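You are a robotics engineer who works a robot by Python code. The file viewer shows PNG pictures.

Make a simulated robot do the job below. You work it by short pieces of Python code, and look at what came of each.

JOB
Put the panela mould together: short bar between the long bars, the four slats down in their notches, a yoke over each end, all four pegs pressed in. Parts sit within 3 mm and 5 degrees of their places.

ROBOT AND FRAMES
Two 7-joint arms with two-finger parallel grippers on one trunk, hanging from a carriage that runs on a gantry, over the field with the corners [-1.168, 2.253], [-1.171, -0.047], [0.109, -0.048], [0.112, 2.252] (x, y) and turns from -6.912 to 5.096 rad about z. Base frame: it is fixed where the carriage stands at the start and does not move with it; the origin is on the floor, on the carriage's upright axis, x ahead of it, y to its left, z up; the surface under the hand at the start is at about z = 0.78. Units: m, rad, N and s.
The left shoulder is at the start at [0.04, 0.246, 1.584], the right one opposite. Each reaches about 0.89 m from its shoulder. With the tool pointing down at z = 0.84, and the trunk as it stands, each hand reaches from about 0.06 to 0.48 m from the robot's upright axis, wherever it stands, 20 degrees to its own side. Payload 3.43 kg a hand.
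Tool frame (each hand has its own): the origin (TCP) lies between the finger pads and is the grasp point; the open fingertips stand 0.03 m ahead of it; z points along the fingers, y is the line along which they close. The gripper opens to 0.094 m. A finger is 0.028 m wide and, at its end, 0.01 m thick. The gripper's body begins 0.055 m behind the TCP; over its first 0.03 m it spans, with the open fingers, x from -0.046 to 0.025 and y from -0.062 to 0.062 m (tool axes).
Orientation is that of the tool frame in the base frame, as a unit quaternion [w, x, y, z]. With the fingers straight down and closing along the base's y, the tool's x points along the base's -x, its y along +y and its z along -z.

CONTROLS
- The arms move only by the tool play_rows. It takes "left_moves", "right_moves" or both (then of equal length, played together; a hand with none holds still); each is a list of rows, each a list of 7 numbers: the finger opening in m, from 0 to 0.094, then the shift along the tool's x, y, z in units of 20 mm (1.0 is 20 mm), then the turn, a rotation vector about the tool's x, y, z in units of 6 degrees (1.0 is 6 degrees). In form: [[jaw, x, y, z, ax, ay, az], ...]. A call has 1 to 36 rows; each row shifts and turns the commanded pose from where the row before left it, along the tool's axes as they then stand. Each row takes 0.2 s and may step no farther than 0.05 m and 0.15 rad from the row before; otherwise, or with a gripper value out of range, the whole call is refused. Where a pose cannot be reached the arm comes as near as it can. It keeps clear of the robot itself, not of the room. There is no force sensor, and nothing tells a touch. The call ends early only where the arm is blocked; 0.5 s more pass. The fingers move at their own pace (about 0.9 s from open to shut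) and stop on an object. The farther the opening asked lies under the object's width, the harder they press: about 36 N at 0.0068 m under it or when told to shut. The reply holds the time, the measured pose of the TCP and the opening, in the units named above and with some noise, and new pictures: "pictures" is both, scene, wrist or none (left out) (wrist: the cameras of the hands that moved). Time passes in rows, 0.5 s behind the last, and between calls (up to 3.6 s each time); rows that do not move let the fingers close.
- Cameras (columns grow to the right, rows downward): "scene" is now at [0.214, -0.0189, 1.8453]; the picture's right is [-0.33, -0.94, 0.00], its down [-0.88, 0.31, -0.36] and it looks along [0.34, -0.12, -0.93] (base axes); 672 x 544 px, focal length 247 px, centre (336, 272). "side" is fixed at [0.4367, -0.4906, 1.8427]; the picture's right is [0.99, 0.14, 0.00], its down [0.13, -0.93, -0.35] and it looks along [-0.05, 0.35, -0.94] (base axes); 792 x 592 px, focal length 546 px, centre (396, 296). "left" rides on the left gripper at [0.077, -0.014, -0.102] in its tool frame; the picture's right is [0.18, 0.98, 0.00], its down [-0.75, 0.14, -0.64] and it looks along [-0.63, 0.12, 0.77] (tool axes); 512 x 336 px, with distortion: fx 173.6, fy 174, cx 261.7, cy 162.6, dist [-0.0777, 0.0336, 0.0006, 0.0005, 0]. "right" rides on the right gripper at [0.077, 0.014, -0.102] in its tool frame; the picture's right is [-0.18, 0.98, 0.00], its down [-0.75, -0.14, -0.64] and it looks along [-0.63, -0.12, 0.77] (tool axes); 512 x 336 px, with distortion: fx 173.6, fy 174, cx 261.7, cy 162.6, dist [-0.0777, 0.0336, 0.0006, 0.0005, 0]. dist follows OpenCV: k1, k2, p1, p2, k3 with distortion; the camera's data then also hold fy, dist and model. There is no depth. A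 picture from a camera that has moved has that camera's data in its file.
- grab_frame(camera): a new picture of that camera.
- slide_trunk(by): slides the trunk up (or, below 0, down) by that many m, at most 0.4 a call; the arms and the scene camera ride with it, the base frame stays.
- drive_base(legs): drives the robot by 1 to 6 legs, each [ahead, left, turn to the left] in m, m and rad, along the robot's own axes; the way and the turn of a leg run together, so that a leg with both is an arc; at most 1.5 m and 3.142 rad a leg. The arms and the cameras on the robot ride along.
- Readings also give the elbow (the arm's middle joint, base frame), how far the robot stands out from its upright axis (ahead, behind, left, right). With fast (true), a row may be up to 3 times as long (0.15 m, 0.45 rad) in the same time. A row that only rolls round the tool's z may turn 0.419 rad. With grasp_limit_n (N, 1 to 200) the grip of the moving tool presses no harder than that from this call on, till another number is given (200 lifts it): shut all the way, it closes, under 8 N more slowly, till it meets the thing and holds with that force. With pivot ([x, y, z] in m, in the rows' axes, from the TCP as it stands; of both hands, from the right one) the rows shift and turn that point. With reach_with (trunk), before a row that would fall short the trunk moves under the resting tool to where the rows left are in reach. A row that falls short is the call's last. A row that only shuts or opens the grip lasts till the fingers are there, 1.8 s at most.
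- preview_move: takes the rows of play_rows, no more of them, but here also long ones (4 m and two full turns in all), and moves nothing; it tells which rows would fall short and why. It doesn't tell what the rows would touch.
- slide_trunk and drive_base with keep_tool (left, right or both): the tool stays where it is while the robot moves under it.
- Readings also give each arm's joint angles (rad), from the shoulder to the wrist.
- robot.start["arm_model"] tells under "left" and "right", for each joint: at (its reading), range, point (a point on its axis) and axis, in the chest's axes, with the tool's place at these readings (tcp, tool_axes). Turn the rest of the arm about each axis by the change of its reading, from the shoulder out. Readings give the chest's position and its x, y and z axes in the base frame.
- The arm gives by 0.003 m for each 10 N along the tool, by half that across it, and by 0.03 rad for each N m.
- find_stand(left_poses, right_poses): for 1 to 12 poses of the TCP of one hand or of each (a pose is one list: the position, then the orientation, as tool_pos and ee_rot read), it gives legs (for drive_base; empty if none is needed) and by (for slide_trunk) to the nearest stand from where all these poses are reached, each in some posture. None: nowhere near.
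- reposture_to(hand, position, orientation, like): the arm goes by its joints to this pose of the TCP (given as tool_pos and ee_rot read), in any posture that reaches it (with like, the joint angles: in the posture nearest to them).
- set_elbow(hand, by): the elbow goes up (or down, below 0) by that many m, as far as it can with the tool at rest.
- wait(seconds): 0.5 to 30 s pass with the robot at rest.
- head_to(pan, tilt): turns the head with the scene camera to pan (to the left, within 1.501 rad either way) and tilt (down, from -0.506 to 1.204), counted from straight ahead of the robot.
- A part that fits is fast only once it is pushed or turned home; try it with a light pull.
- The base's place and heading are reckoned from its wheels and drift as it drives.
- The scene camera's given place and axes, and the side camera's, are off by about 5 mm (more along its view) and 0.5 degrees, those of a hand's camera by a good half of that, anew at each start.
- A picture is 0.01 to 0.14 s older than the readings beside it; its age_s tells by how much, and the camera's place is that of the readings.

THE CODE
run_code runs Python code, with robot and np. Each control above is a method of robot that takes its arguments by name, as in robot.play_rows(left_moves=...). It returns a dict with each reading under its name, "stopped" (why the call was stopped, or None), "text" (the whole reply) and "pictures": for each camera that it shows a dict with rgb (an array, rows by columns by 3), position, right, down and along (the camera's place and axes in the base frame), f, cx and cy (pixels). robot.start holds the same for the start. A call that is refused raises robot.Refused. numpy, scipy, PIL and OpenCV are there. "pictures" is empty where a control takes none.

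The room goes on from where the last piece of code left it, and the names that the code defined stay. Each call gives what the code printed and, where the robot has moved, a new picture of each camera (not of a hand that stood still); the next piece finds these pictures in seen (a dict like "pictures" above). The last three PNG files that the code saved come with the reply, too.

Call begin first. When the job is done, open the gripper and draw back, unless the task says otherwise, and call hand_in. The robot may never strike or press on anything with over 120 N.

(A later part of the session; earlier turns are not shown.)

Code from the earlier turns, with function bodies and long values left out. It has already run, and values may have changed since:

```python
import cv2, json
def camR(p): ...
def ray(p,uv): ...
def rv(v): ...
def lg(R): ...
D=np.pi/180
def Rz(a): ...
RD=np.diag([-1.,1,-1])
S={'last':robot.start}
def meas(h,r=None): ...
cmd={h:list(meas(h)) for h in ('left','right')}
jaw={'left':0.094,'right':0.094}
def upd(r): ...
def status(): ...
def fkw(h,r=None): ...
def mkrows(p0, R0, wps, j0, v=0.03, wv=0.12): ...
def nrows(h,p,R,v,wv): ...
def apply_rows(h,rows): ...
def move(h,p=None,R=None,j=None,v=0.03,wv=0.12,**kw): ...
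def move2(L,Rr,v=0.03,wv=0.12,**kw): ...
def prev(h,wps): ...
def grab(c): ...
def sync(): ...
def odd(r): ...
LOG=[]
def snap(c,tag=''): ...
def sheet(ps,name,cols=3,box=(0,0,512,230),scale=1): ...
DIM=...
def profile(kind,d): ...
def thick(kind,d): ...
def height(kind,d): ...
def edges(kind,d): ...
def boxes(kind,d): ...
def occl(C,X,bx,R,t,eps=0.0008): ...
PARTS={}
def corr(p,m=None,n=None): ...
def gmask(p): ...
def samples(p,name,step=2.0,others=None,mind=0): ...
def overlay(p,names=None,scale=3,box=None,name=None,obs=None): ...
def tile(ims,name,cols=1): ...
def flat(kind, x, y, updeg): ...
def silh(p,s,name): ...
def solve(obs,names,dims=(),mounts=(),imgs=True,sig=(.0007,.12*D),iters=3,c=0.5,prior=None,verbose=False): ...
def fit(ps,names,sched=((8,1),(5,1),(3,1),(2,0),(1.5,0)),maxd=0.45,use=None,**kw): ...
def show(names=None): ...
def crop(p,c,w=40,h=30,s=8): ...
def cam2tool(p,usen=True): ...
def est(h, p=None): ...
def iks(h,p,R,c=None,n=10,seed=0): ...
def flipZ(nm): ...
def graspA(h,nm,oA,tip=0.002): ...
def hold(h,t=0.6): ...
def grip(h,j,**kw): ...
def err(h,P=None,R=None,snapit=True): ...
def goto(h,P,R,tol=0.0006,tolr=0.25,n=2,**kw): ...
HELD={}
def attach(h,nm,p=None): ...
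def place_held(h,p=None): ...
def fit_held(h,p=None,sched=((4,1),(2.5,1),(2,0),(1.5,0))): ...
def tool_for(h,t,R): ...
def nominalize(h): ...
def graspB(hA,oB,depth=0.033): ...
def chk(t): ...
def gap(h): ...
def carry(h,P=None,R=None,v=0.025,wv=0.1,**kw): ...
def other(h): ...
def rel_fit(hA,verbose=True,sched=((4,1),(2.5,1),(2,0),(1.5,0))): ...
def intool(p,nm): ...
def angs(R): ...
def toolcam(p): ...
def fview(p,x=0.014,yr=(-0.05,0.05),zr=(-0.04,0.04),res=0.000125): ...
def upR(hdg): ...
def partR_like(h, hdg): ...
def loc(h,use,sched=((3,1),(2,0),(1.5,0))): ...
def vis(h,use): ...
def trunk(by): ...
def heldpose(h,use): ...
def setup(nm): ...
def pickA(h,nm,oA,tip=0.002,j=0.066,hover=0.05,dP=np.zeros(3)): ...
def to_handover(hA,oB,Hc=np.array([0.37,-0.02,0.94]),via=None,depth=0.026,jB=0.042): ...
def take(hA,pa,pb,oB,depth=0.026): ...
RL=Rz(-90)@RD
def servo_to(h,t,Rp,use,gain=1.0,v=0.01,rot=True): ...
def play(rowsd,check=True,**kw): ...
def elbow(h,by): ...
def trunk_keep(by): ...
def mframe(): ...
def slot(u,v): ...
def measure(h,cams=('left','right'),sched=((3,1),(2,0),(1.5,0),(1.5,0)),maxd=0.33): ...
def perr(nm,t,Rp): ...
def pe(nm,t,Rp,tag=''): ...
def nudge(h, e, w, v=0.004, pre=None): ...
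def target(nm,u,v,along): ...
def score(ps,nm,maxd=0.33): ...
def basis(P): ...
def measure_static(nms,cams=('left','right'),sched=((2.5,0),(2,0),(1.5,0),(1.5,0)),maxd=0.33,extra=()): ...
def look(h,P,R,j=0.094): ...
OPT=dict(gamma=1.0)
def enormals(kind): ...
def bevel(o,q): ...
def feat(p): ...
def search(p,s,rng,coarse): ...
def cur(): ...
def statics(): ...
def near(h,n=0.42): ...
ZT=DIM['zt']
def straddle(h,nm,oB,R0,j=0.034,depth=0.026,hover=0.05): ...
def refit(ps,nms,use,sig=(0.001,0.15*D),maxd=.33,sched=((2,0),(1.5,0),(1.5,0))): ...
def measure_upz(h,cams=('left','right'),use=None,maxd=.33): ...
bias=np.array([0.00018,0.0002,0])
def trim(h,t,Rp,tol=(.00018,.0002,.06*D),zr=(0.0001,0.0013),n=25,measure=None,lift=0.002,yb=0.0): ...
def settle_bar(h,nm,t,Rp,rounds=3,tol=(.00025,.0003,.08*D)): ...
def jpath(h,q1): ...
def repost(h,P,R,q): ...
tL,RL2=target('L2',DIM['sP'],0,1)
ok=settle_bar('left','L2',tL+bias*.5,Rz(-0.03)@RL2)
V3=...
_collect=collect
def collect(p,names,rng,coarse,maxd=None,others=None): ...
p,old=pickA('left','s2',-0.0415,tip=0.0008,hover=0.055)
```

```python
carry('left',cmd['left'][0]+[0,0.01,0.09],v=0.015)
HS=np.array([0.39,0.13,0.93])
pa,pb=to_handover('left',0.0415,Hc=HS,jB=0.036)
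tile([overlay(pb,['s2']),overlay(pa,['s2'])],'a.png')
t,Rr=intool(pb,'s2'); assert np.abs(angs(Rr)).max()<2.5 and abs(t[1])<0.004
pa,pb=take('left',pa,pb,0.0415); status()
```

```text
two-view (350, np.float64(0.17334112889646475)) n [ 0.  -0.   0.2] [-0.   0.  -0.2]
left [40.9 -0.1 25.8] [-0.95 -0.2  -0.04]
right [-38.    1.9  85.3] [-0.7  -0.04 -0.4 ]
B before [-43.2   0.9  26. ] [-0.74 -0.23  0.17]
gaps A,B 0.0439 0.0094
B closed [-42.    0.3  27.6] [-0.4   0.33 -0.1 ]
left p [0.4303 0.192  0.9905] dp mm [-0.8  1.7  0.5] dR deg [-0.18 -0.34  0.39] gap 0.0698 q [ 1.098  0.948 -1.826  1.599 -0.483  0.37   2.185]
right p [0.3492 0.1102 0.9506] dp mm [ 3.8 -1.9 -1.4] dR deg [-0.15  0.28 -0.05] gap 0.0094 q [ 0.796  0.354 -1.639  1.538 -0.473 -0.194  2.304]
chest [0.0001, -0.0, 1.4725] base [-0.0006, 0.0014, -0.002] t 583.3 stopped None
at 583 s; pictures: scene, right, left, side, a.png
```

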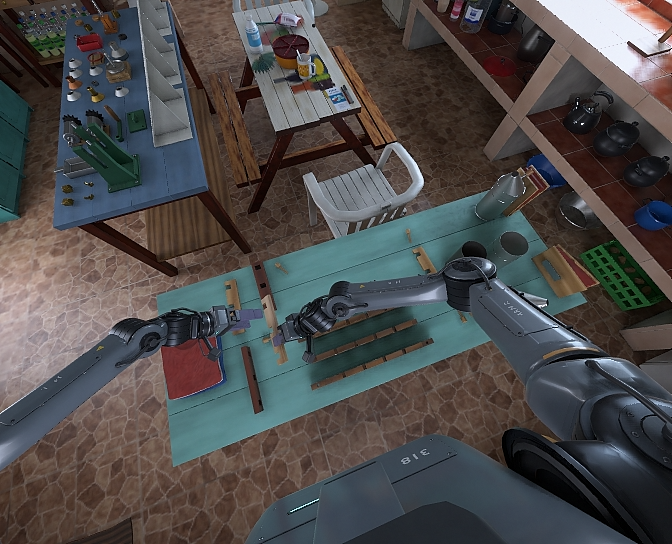

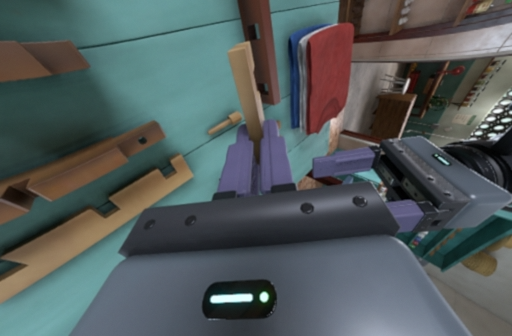

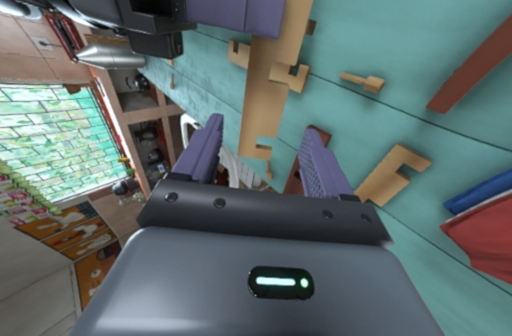

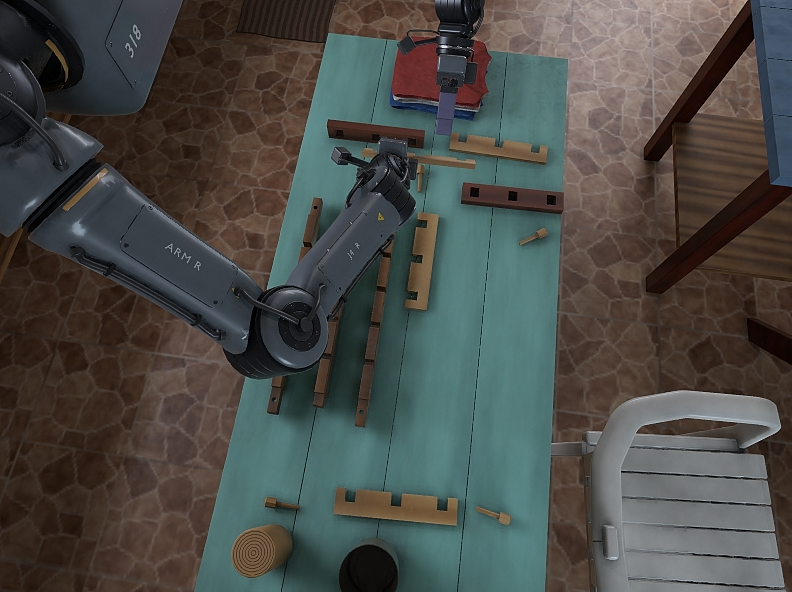

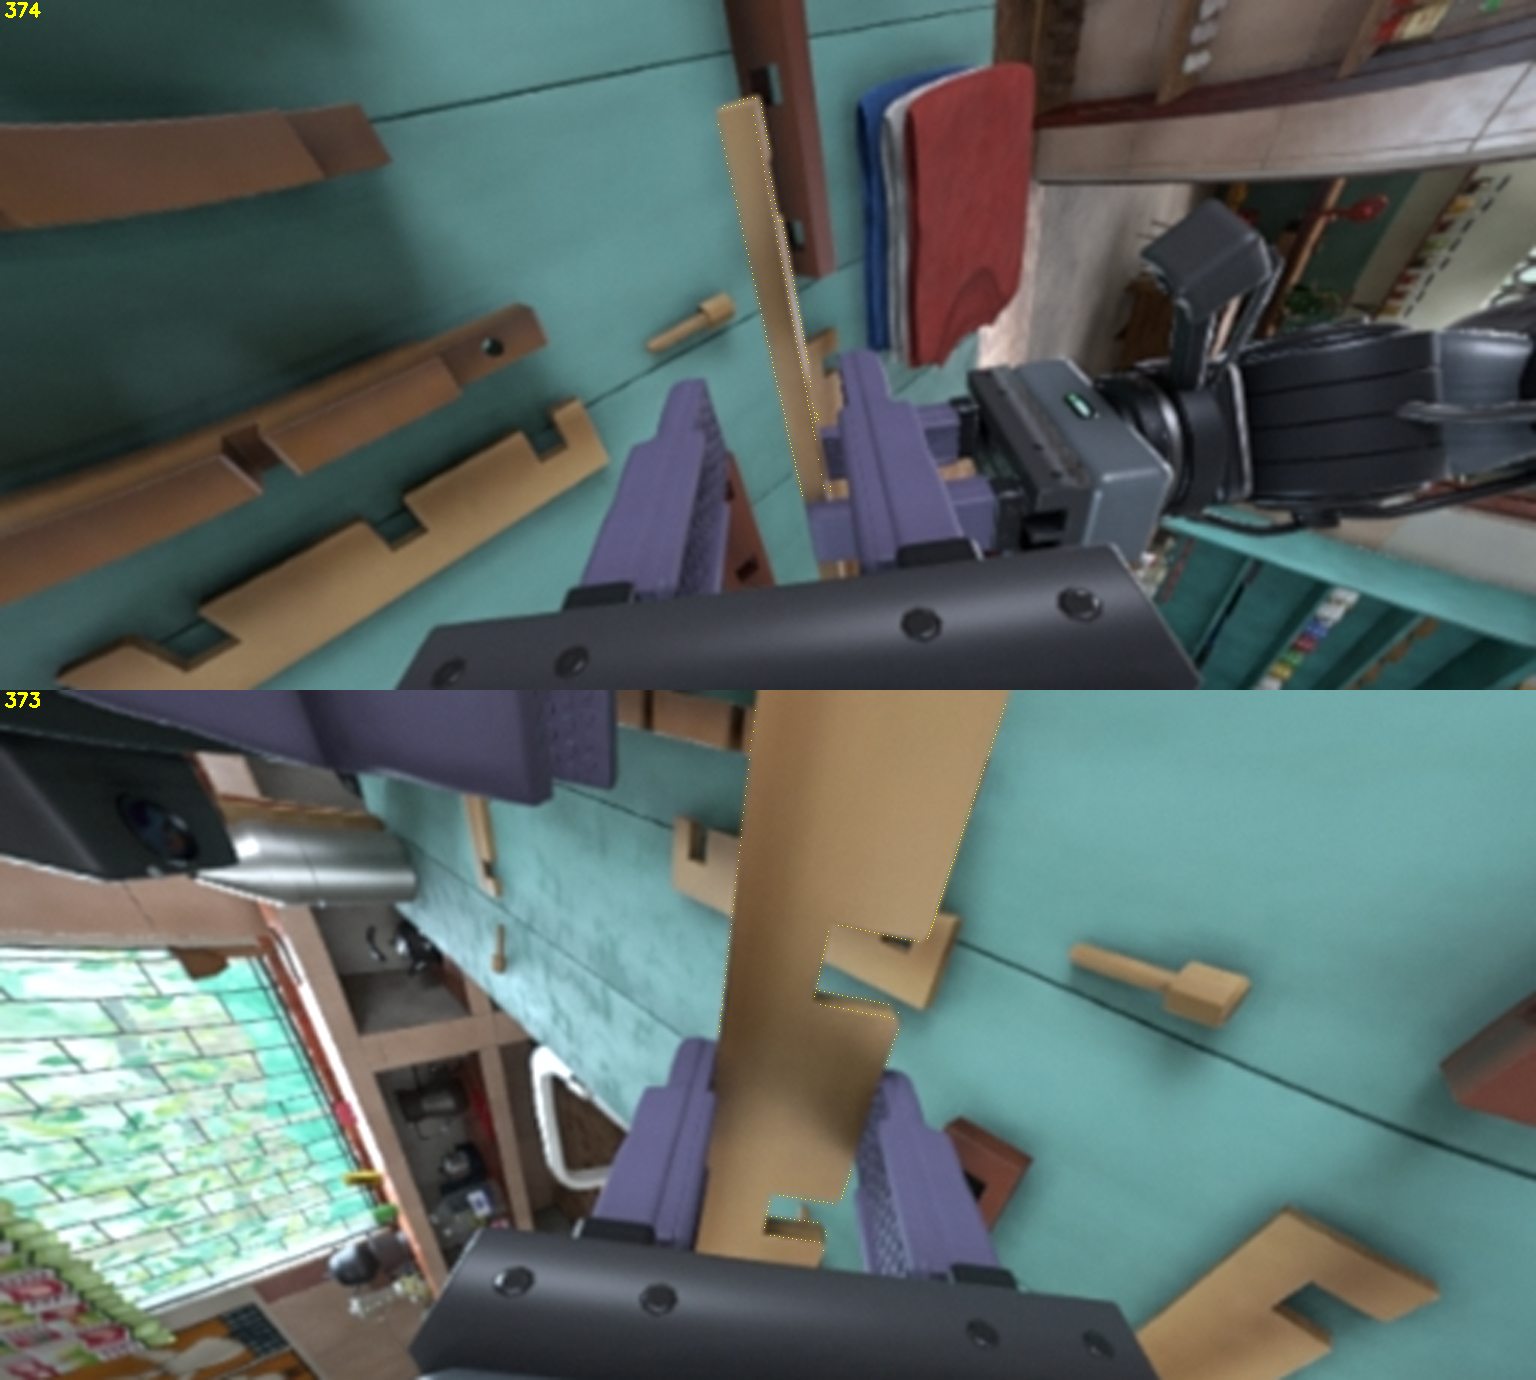

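```python
def inhand(h,extra=(),sched=((2.5,0),(2,0),(1.5,0),(1.5,0))):
    pa=snap(h); pb=snap(other(h)); place_held(h,pa); nm=HELD[h]['nm']; pb['sig']=(0.0015,0.15*D); pa['lock']=True
    fit([pb],[],use=[nm],sched=((4,1),(3,0),(2,0))); res=fit([pa,pb],[nm],sched=sched); t,Rr=intool(pa,nm); print('inhand',res,np.round(t*1e3,2),angs(Rr),'n',np.round(pb['n'][:3]*1e3,1),np.round(pb['n'][3:]/D,2))
    HELD[h].update(t=t,R=Rr); return pa,pb
pa,pb=inhand('right')
move('left',[0.36,0.22,0.97],Rz(-30)@RD,j=0.094)
R180=Rz(180)@RD
carry('right',[0.40,-0.05,0.93],Rz(20)@RD); carry('right',[0.36,-0.2,0.92],Rz(100)@RD); carry('right',[0.307,-0.258,0.905],R180); hold('right',.4)
move('left',[0.30,0.05,0.92],Rz(-100)@RD); move('left',[0.30,-0.085,0.885],Rz(-170)@RD); hold('left',.4); status()
pr=heldpose('right',statics()); pl=loc('left',statics())
tile([overlay(pr),overlay(pl)],'a.png')
```

```text
inhand (324, np.float64(0.11736765397955465)) [-41.94   0.18  26.34] [-0.31  0.24  0.04] n [-0.4 -0.1  2.2] [-0.05  0.06  0.08]
left p [ 0.301  -0.085   0.8853] dp mm [ 1.  -0.   0.3] dR deg [-0.1  -0.12  0.33] gap 0.094 q [ 1.082 -0.182 -2.112  1.255 -1.004 -0.328  0.087]
right p [ 0.3092 -0.2599  0.9036] dp mm [ 2.2 -1.9 -1.4] dR deg [-0.11  0.11  0.  ] gap 0.0094 q [ 1.196  0.803 -2.178  1.836 -0.756 -0.457 -0.648]
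chest [0.0007, -0.0003, 1.4717] base [-0.0006, 0.0014, -0.002] t 600.4 stopped None
at 600 s; pictures: scene, right, left, side, a.png
```

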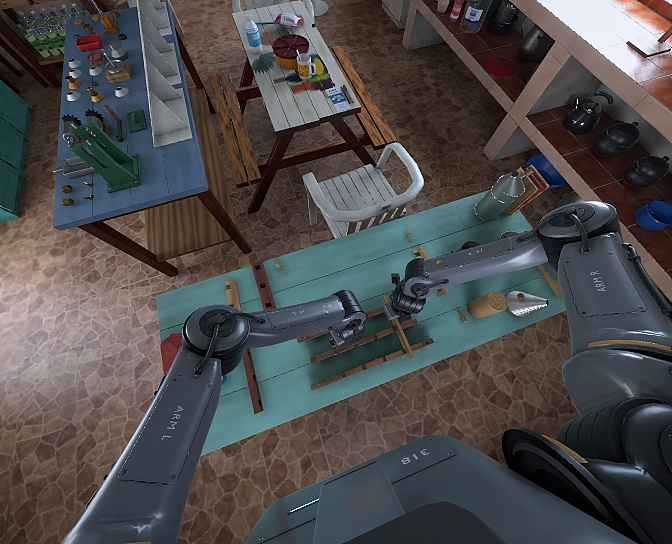

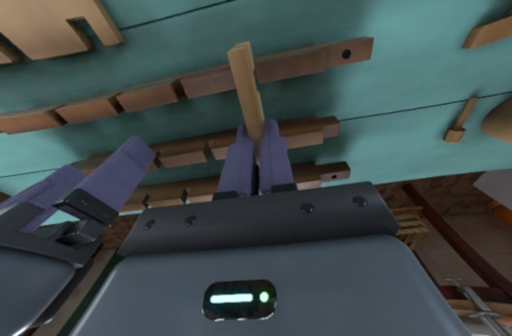

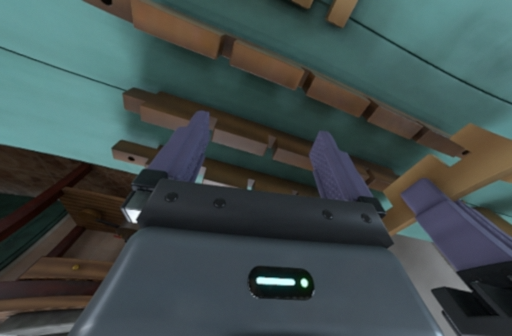

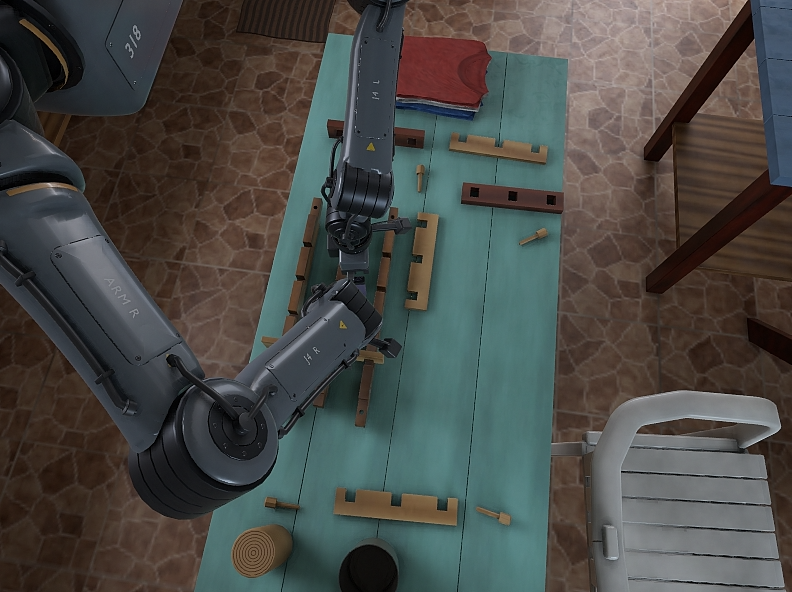

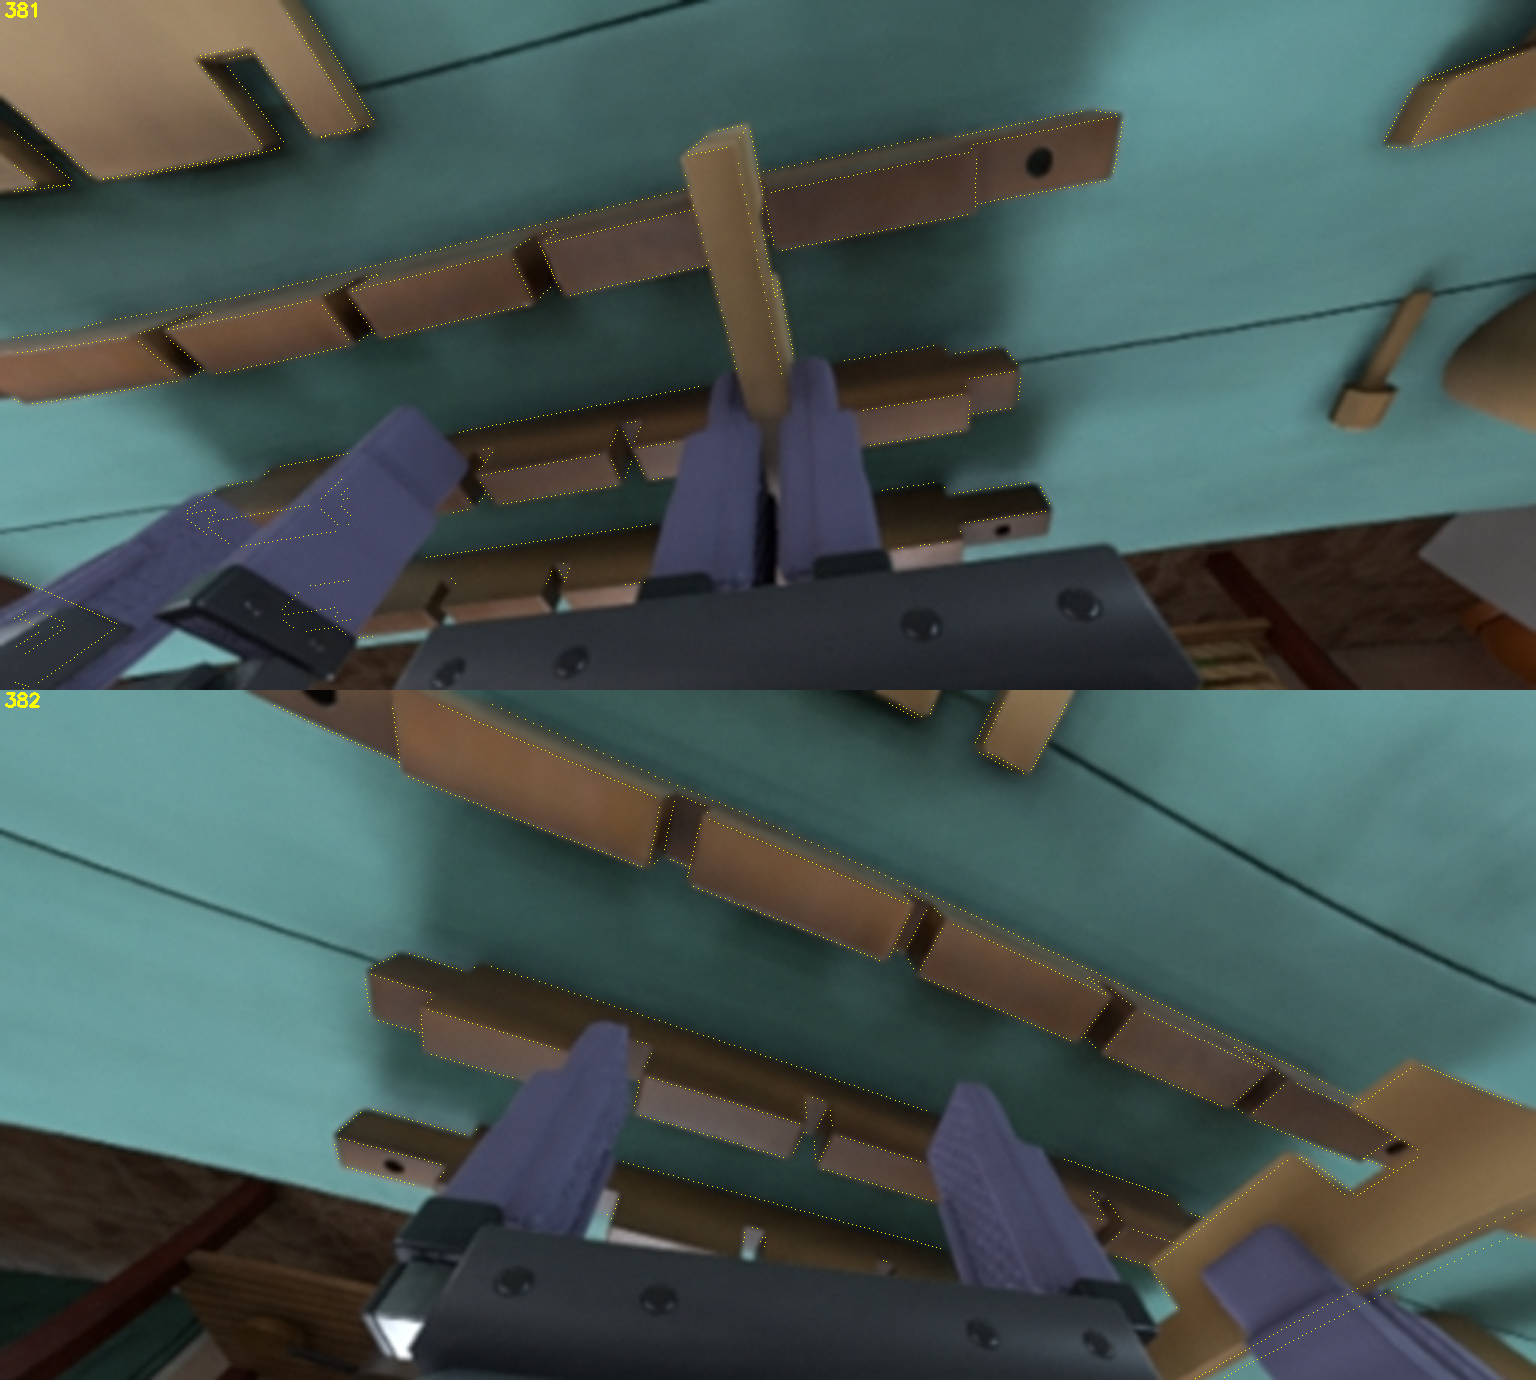

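```python
_gmask=gmask
def handboxes(g):
    B=[([-.016,g/2-.003,-.055],[.016,g/2+.016,.031]),([-.016,-g/2-.016,-.055],[.016,-g/2+.003,.031]),([-.05,-.07,-.10],[.03,.07,-.042]),([-.055,-.055,-.26],[.055,.055,-.1]),([.03,-.04,-.145],[.11,.04,-.085])]
    return np.array(B,float)
def gmask(p):
    m=_gmask(p)
    if p['cam'] in('left','right') and 'rd' in p:
        o=other(p['cam']); P,R=meas(o,p['rd']); q=corr(p)
        if np.linalg.norm(P-q['position'])<0.6:
            v,u=np.mgrid[0:336:2,0:512:2]; key='rays_'+p['cam']
            if key not in S: S[key]=ray(q,np.c_[u.ravel(),v.ravel()])@camR(q)
            d=S[key]@camR(q).T; hit=occl(q['position'],q['position']+d*2,handboxes(p['rd'][o+'_finger_gap']),R,P).reshape(u.shape).astype(np.uint8)
            m|=cv2.dilate(cv2.resize(hit,(512,336),interpolation=cv2.INTER_NEAREST),np.ones((5,5),np.uint8))
    return m
def mframe():
    Xs=[PARTS[k]['R'][:,0]*np.sign(PARTS[k]['R'][1,0]) for k in('L1','S','L2')]; X=np.mean(Xs,0); X/=np.linalg.norm(X)
    ex=np.cross(X,[0,0,1.]); return np.mean([PARTS[k]['t'] for k in('L1','S','L2')],0),np.c_[ex,X,[0,0,1.]]
def station(nm,k):
    # best place of a slat in notch k (in pitches from the middle)
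    c,A=mframe(); ex=[];ey=[]
    for b,u in (('L1',-1),('S',0),('L2',1)):
        P=PARTS[b]; X=P['R'][:,0]*np.sign(P['R'][1,0]); n=A.T@(P['t']+X*k*DIM['bP']-c); ex.append(n[0]-u*DIM['sP']); ey.append(n[1])
    yaw=(ey[2]-ey[0])/(2*DIM['sP']); ey2=np.array(ey)-yaw*DIM['sP']*np.array([-1,0,1])
    t,R=target(nm,(max(ex)+min(ex))/2,(max(ey2)+min(ey2))/2,0); return t,rv([0,0,yaw])@R
t2,R2=station('s2',-1.5); print(t2,lg(R2)/D)
move('left',[0.27,-0.05,0.90],Rz(-90)@RD)
for yw in (-15,-25,-35,-45):
    t_=prev('left',[([0.235,-0.09,0.885],Rz(yw)@RD)]); print(yw,t_[:60])
    if 'every' in t_: break
move('left',[0.235,-0.09,0.885],Rz(yw-3)@RD)
servo_to('right',t2+[0,0,0.05],R2,statics()); pe('s2',t2,R2)
pr=heldpose('right',statics()); pl=loc('left',statics())
tile([overlay(pr),overlay(pl)],'a.png'); status()
```

```text
[ 0.2655 -0.2578  0.8025] [  -0.       -0.     -179.8814]
-15 every row is in reach
 s2 err mm [ 0.32 -0.05 51.1 ] deg [ 0.17 -0.15  0.08]
left p [ 0.2382 -0.088   0.8846] dp mm [ 3.2  2.  -0.4] dR deg [-0.19  0.26  0.17] gap 0.094 q [ 0.592 -0.03  -1.513  1.306 -1.281 -0.949  2.414]
right p [ 0.3075 -0.2562  0.8806] dp mm [ 2.5 -0.  -0.3] dR deg [ 0.08  0.01 -0.15] gap 0.0094 q [ 1.145  0.773 -2.183  1.77  -0.695 -0.452 -0.695]
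chest [0.0007, -0.0002, 1.472] base [-0.0006, 0.0014, -0.002] t 607.3 stopped None
at 607 s; pictures: scene, right, left, side, a.png
```

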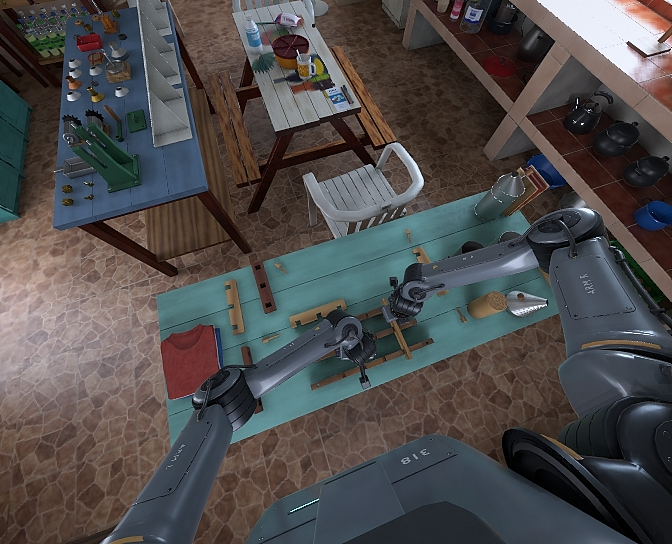

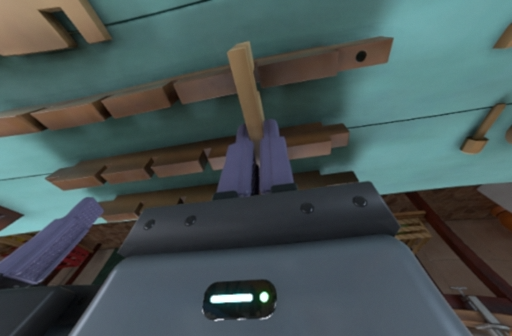

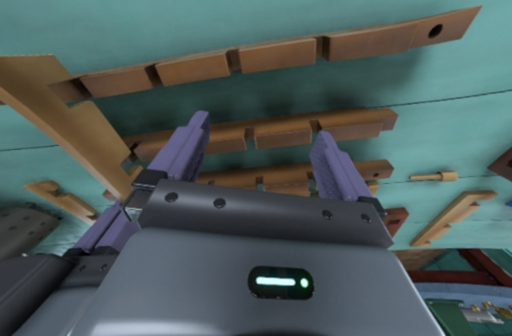

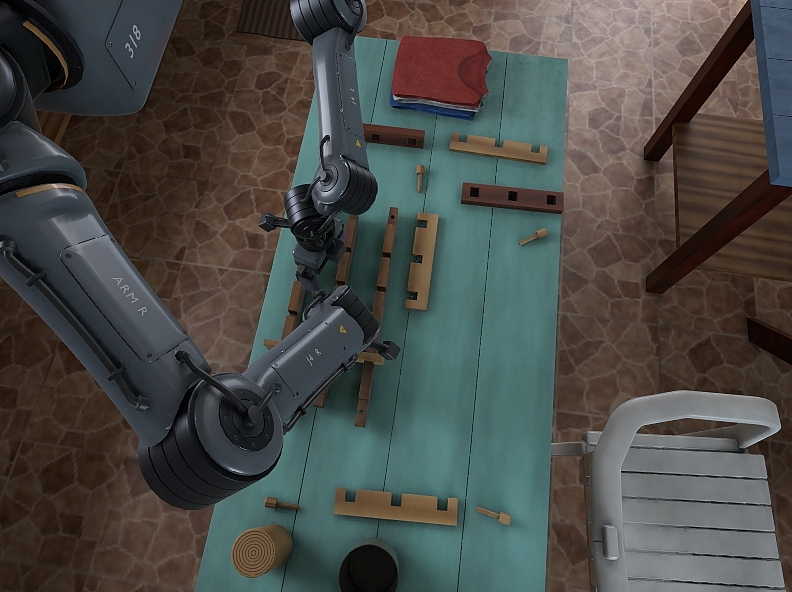

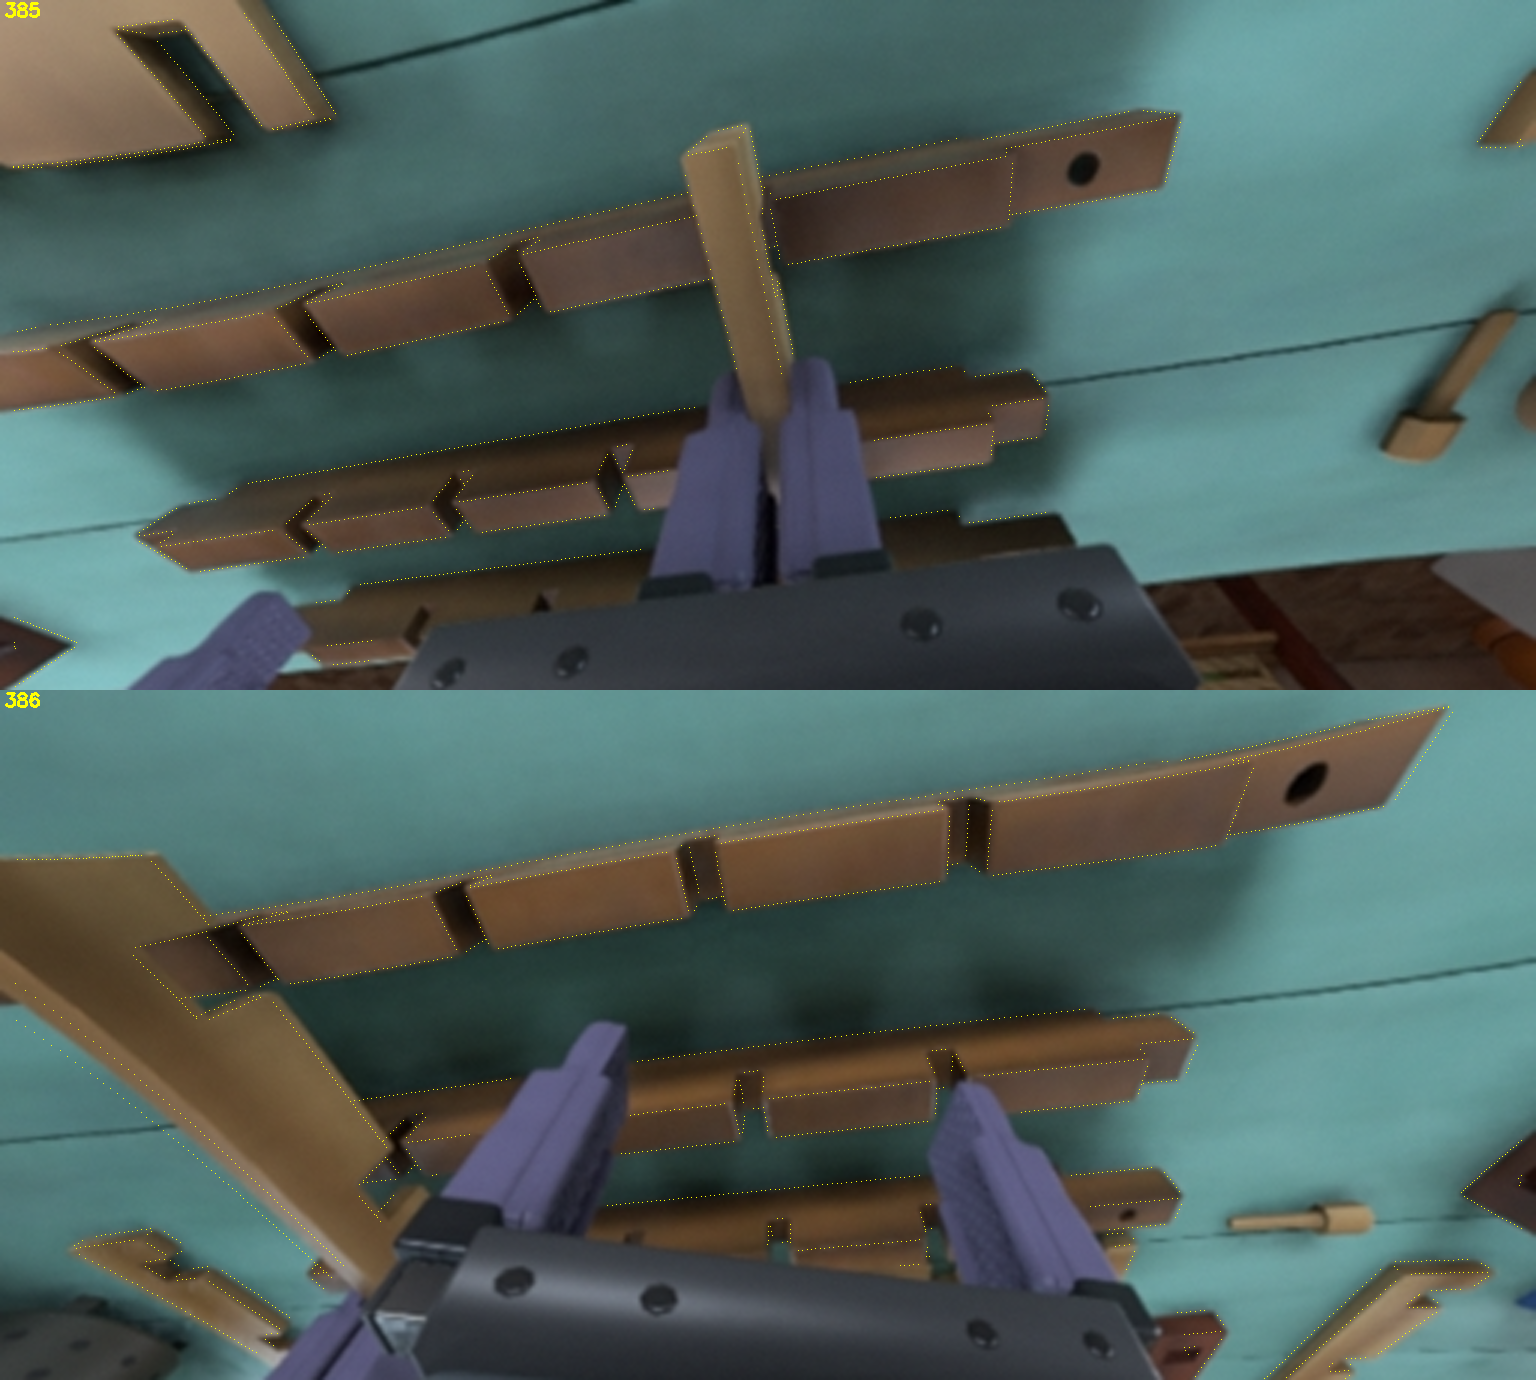

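```python
tile([crop(pl,(70,120),75,75,5),overlay(pl,box=(0,45,150,195),scale=5)],'a.png',2)
print(HELD, PARTS['s2'])
```

```text
{'right': {'nm': 's2', 't': array([-0.0419,  0.0002,  0.0263]), 'R': array([[-1.    , -0.0008, -0.0043],
       [-0.0007,  1.    , -0.0054],
       [ 0.0043, -0.0054, -1.    ]])}} {'k': 's', 'R': array([[-1.    ,  0.0033, -0.0029],
       [-0.0033, -1.    , -0.0032],
       [-0.0029, -0.0032,  1.    ]]), 't': array([ 0.2658, -0.2579,  0.8536]), 'mode': 'free'}
at 607 s; pictures: a.png
```

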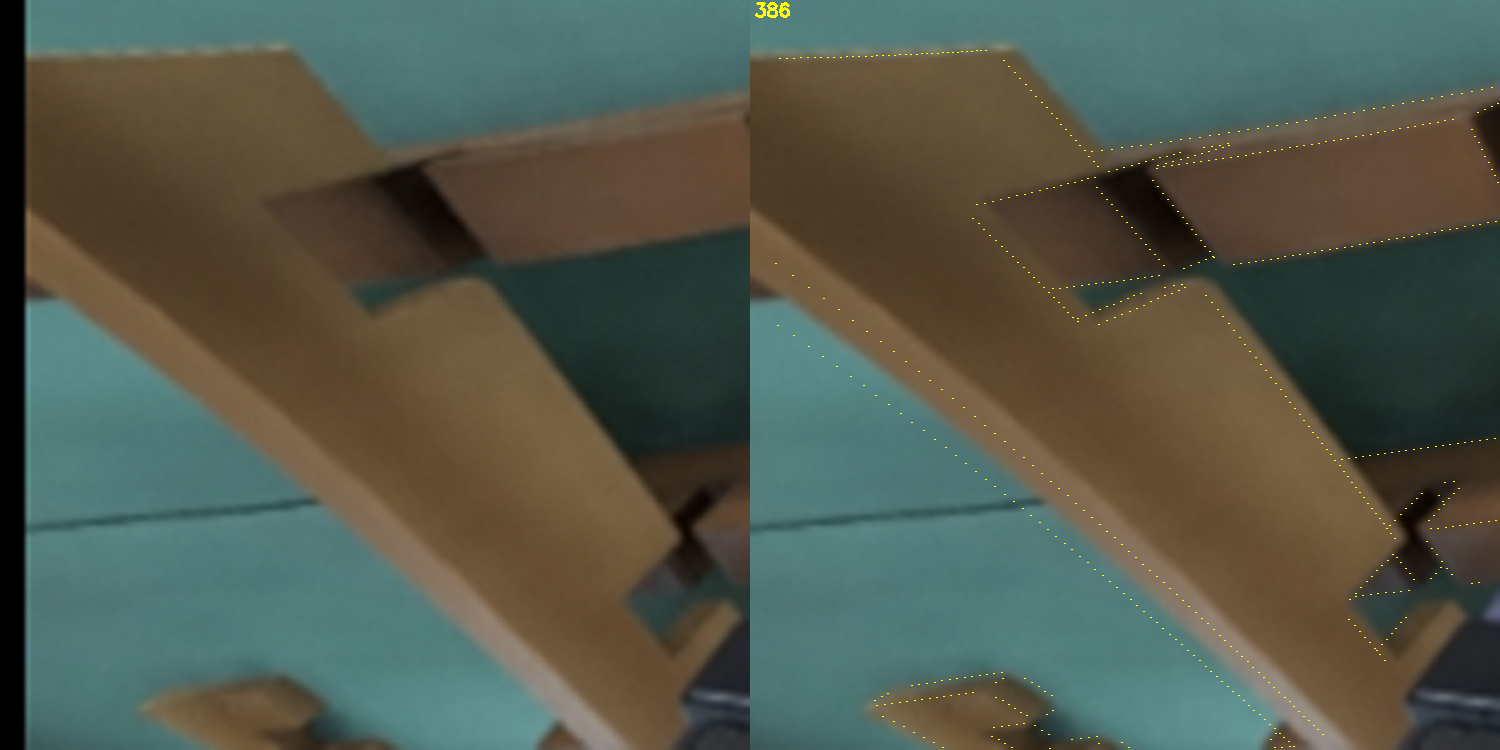

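```python
def measure6(h,sched=((3,0),(2.5,0),(2,0),(1.5,0)),update=True,maxd=.33,cams=None):
    nm=HELD[h]['nm']; ps=[snap(c) for c in (cams or (h,other(h)))]
    for p in ps: p['sig']=(0.001,0.15*D)
    ph=ps[0]; place_held(h,ph); fit(ps,[],use=statics(),sched=((3,1),(2,0)),maxd=maxd); place_held(h,ph)
    S['res']=fit(ps,[nm],use=statics()+[nm],sched=sched,maxd=maxd); S['ps']=ps
    t,Rr=intool(ph,nm); S['ih']=(np.round(t*1e3,2),angs(Rr))
    if update: HELD[h].update(t=t,R=Rr)
    return ps
for i in range(2):
    ps_=measure6('right',sched=((5,0),(4,0),(3,0),(2,0),(1.5,0))); pe('s2',t2,R2); print(S['res'],S['ih'],[(np.round(p['n'][:3]*1e3,1),np.round(p['n'][3:]/D,2)) for p in ps_])
tile([overlay(ps_[0],box=(170,20,320,170),scale=5),overlay(ps_[1],box=(0,45,150,195),scale=5)],'a.png',2)
```

```text
s2 err mm [ 0.23 -0.01 48.59] deg [ 0.02 -0.38  0.17]
(2736, np.float64(0.2282650051076652)) (array([-42.01,   0.01,  28.88]), array([-0.51,  0.47, -0.07])) [(array([ 0.9,  0.3, -0.2]), array([ 0.09,  0.24, -0.01])), (array([-0.8, -0.1,  0.5]), array([ 0.22,  0.03, -0.03]))]
 s2 err mm [ 0.23 -0.02 48.59] deg [ 0.03 -0.39  0.18]
(2749, np.float64(0.23072944641933602)) (array([-42.01,   0.03,  28.88]), array([-0.5 ,  0.47, -0.09])) [(array([ 0.9,  0.3, -0.2]), array([ 0.09,  0.24, -0.01])), (array([-0.8, -0.1,  0.5]), array([ 0.21,  0.02, -0.03]))]
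at 607 s; pictures: a.png
```

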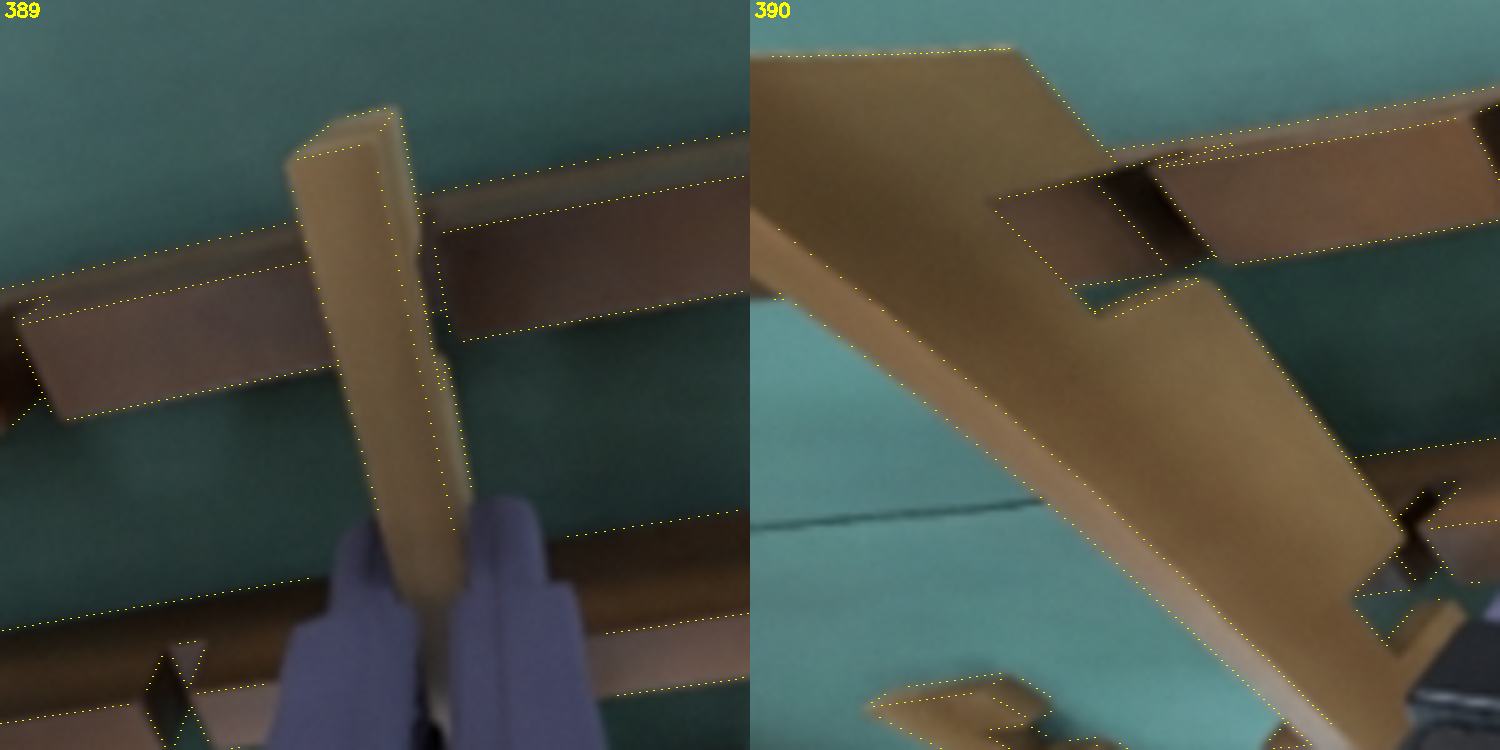

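```python
src10=r'''
def fmt(e,w): return '(%.2f %.2f %.2f|%.2f %.2f %.2f)'%(*(e*1e3),*(w/D))
def trim6(h,t,Rp,good,n=20,hop=np.array([0,0,0.002]),tolr=(.5,.3,.15),meas_=None):
    # retry small moves until good(e,w); t is the wanted place of the part's centre
    nm=HELD[h]['nm']; c0,A=mframe(); hist=[]; out=[]; tolr=np.array(tolr)*D; meas_=meas_ or (lambda: measure6(h)); Rc0=cmd[h][1].copy(); wh=[]; tried=np.zeros(3,bool)
    for i in range(n):
        ps=meas_(); e,w=perr(nm,t,Rp); out.append(fmt(e,w))
        wc=A.T@lg(cmd[h][1]@Rc0.T); wa=A.T@lg(cam2tool(ps[0])[1]@Rc0.T)
        if good(e,w): print(' '.join(out),'ok'); return True
        if np.abs(e).max()>0.006 or np.abs(w).max()>2*D: print(' '.join(out)); raise RuntimeError('far off')
        c=cmd[h][0]+cmd[h][1]@HELD[h]['t']; hist.append(c-A@e); H=np.array(hist[-6:]); wt=0.75**np.arange(len(H))[::-1]; g=wt@H/wt.sum()
        bad=np.abs(w)>tolr; gw=np.where(bad,wc-0.8*w,wc)
        gw[2]=(wc[2]-0.8*w[2] if tried[2] else wa[2]-w[2]) if bad[2] else wa[2]; tried=bad
        R=rv(A@gw)@Rc0; P=g-R@HELD[h]['t']; R1=Rz(-0.3*np.sign(w[2]) if bad[2] else 0)@R; P1=g-R1@HELD[h]['t']+A@hop
        play({h:mkrows(*cmd[h],[(P1,R1,jaw[h],1),(P1,R1,jaw[h],1),(P,R,jaw[h],2),(P,R,jaw[h],2)],0)},check=False)
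    print(' '.join(out),'not reached'); return False
def slatgood(tx,ty,tz=0.0008):
    return lambda e,w: abs(e[0])<tx and abs(e[1])+abs(w[2])*0.09<ty and abs(e[2])<tz and abs(w[1])<0.45*D and abs(w[0])<0.8*D
def down(h,dz,v=0.002):
    move(h,cmd[h][0]-[0,0,dz],v=v); hold(h,.4)
'''
exec(src10)
if trim6('right',t2+[0,0,0.0475],R2,slatgood(.0005,.0006)):
    down('right',0.008); ps_=measure6('right'); pe('s2',t2,R2); print(S['ih'])
    down('right',0.014,v=0.003); ps_=measure6('right'); pe('s2',t2,R2); print(S['ih'])
tile([overlay(ps_[0],box=(170,20,320,170),scale=5),overlay(ps_[1],box=(0,45,150,195),scale=5)],'a.png',2)
```

```text
(0.23 -0.04 1.07|0.02 -0.41 0.19) (-1.06 -0.23 -0.32|0.17 -0.01 -0.27) (-0.49 0.48 -0.08|0.16 -0.07 0.23) (0.24 -0.05 0.64|-0.10 -0.11 -0.18) ok
 s2 err mm [ 0.05  0.02 39.45] deg [-0.13 -0.01 -0.25]
(array([-42.01,  -0.18,  29.05]), array([-0.56,  0.4 ,  0.01]))
 s2 err mm [-0.48  0.18 25.58] deg [-0.32  0.02 -0.22]
(array([-41.9 ,  -0.16,  28.7 ]), array([-0.57,  0.48,  0.05]))
at 615 s; pictures: scene, right, side, a.png
```

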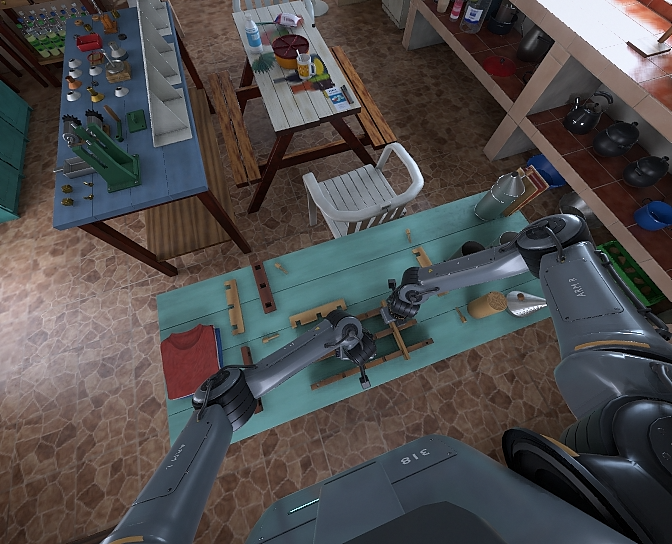

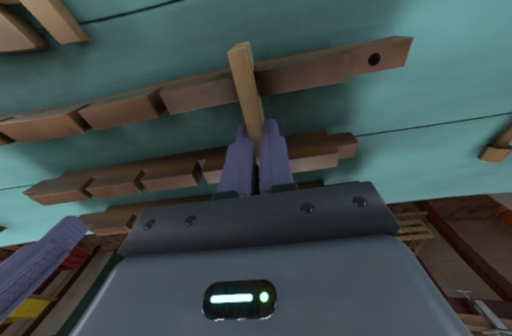

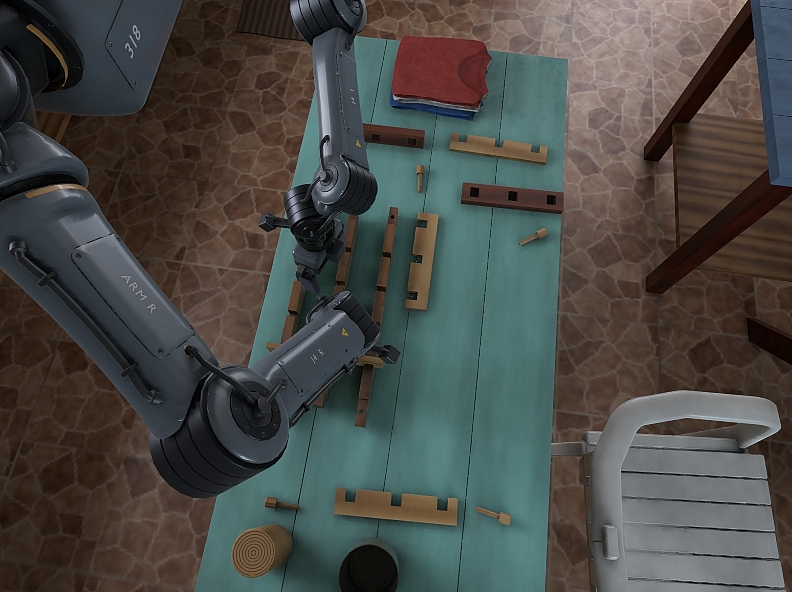

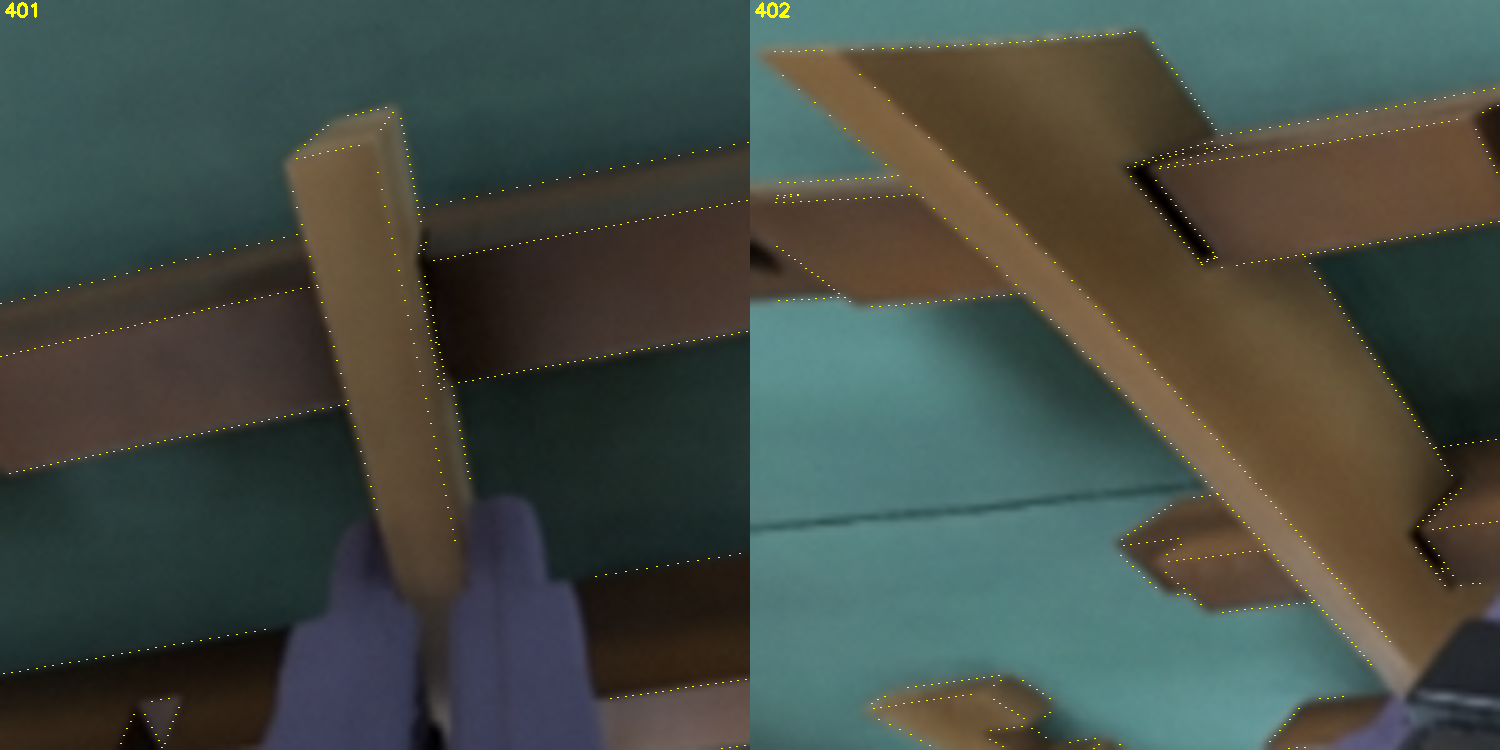

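```python
def try_in(h,t,Rp,tx=.0003,ty=.0004):
    nm=HELD[h]['nm']
    if not trim6(h,t+[0,0,0.0238],Rp,slatgood(tx,ty),tolr=(.6,.35,.15)): return None
    down(h,0.004); ps=measure6(h); e,w=pe(nm,t,Rp,'after 4 mm'); print(S['ih']); return e,w,ps
e,w,ps_=try_in('right',t2,R2)
tile([overlay(ps_[0],box=(170,20,320,170),scale=5),overlay(ps_[1],box=(0,45,150,195),scale=5)],'a.png',2)
```

```text
(-0.50 0.21 1.78|-0.30 0.05 -0.22) (0.52 0.91 -0.04|-0.20 0.01 -0.34) (-0.13 0.22 0.02|-0.23 -0.05 0.22) (0.10 0.84 0.45|-0.20 -0.01 -0.31) (0.74 -0.58 -0.22|-0.25 0.03 0.16) (-0.02 0.18 -0.71|-0.27 -0.06 -0.33) (0.07 -0.11 0.29|-0.25 -0.14 0.23) (0.08 0.25 0.30|0.02 0.26 -0.26) (0.50 0.09 -0.06|0.01 0.17 0.05) (0.32 -0.87 0.10|-0.01 0.19 0.12) (0.41 0.36 0.07|0.04 0.18 0.06) (0.05 -0.56 0.63|0.01 0.17 0.13) (0.04 -0.29 0.15|-0.02 0.14 0.13) (0.05 0.13 0.15|0.01 0.16 0.12) ok
after 4 mm s2 err mm [ 0.04  0.06 20.18] deg [ 0.01  0.12 -0.05]
(array([-41.7 ,  -0.23,  28.97]), array([-0.55,  0.44,  0.07]))
at 634 s; pictures: scene, right, side, a.png
```

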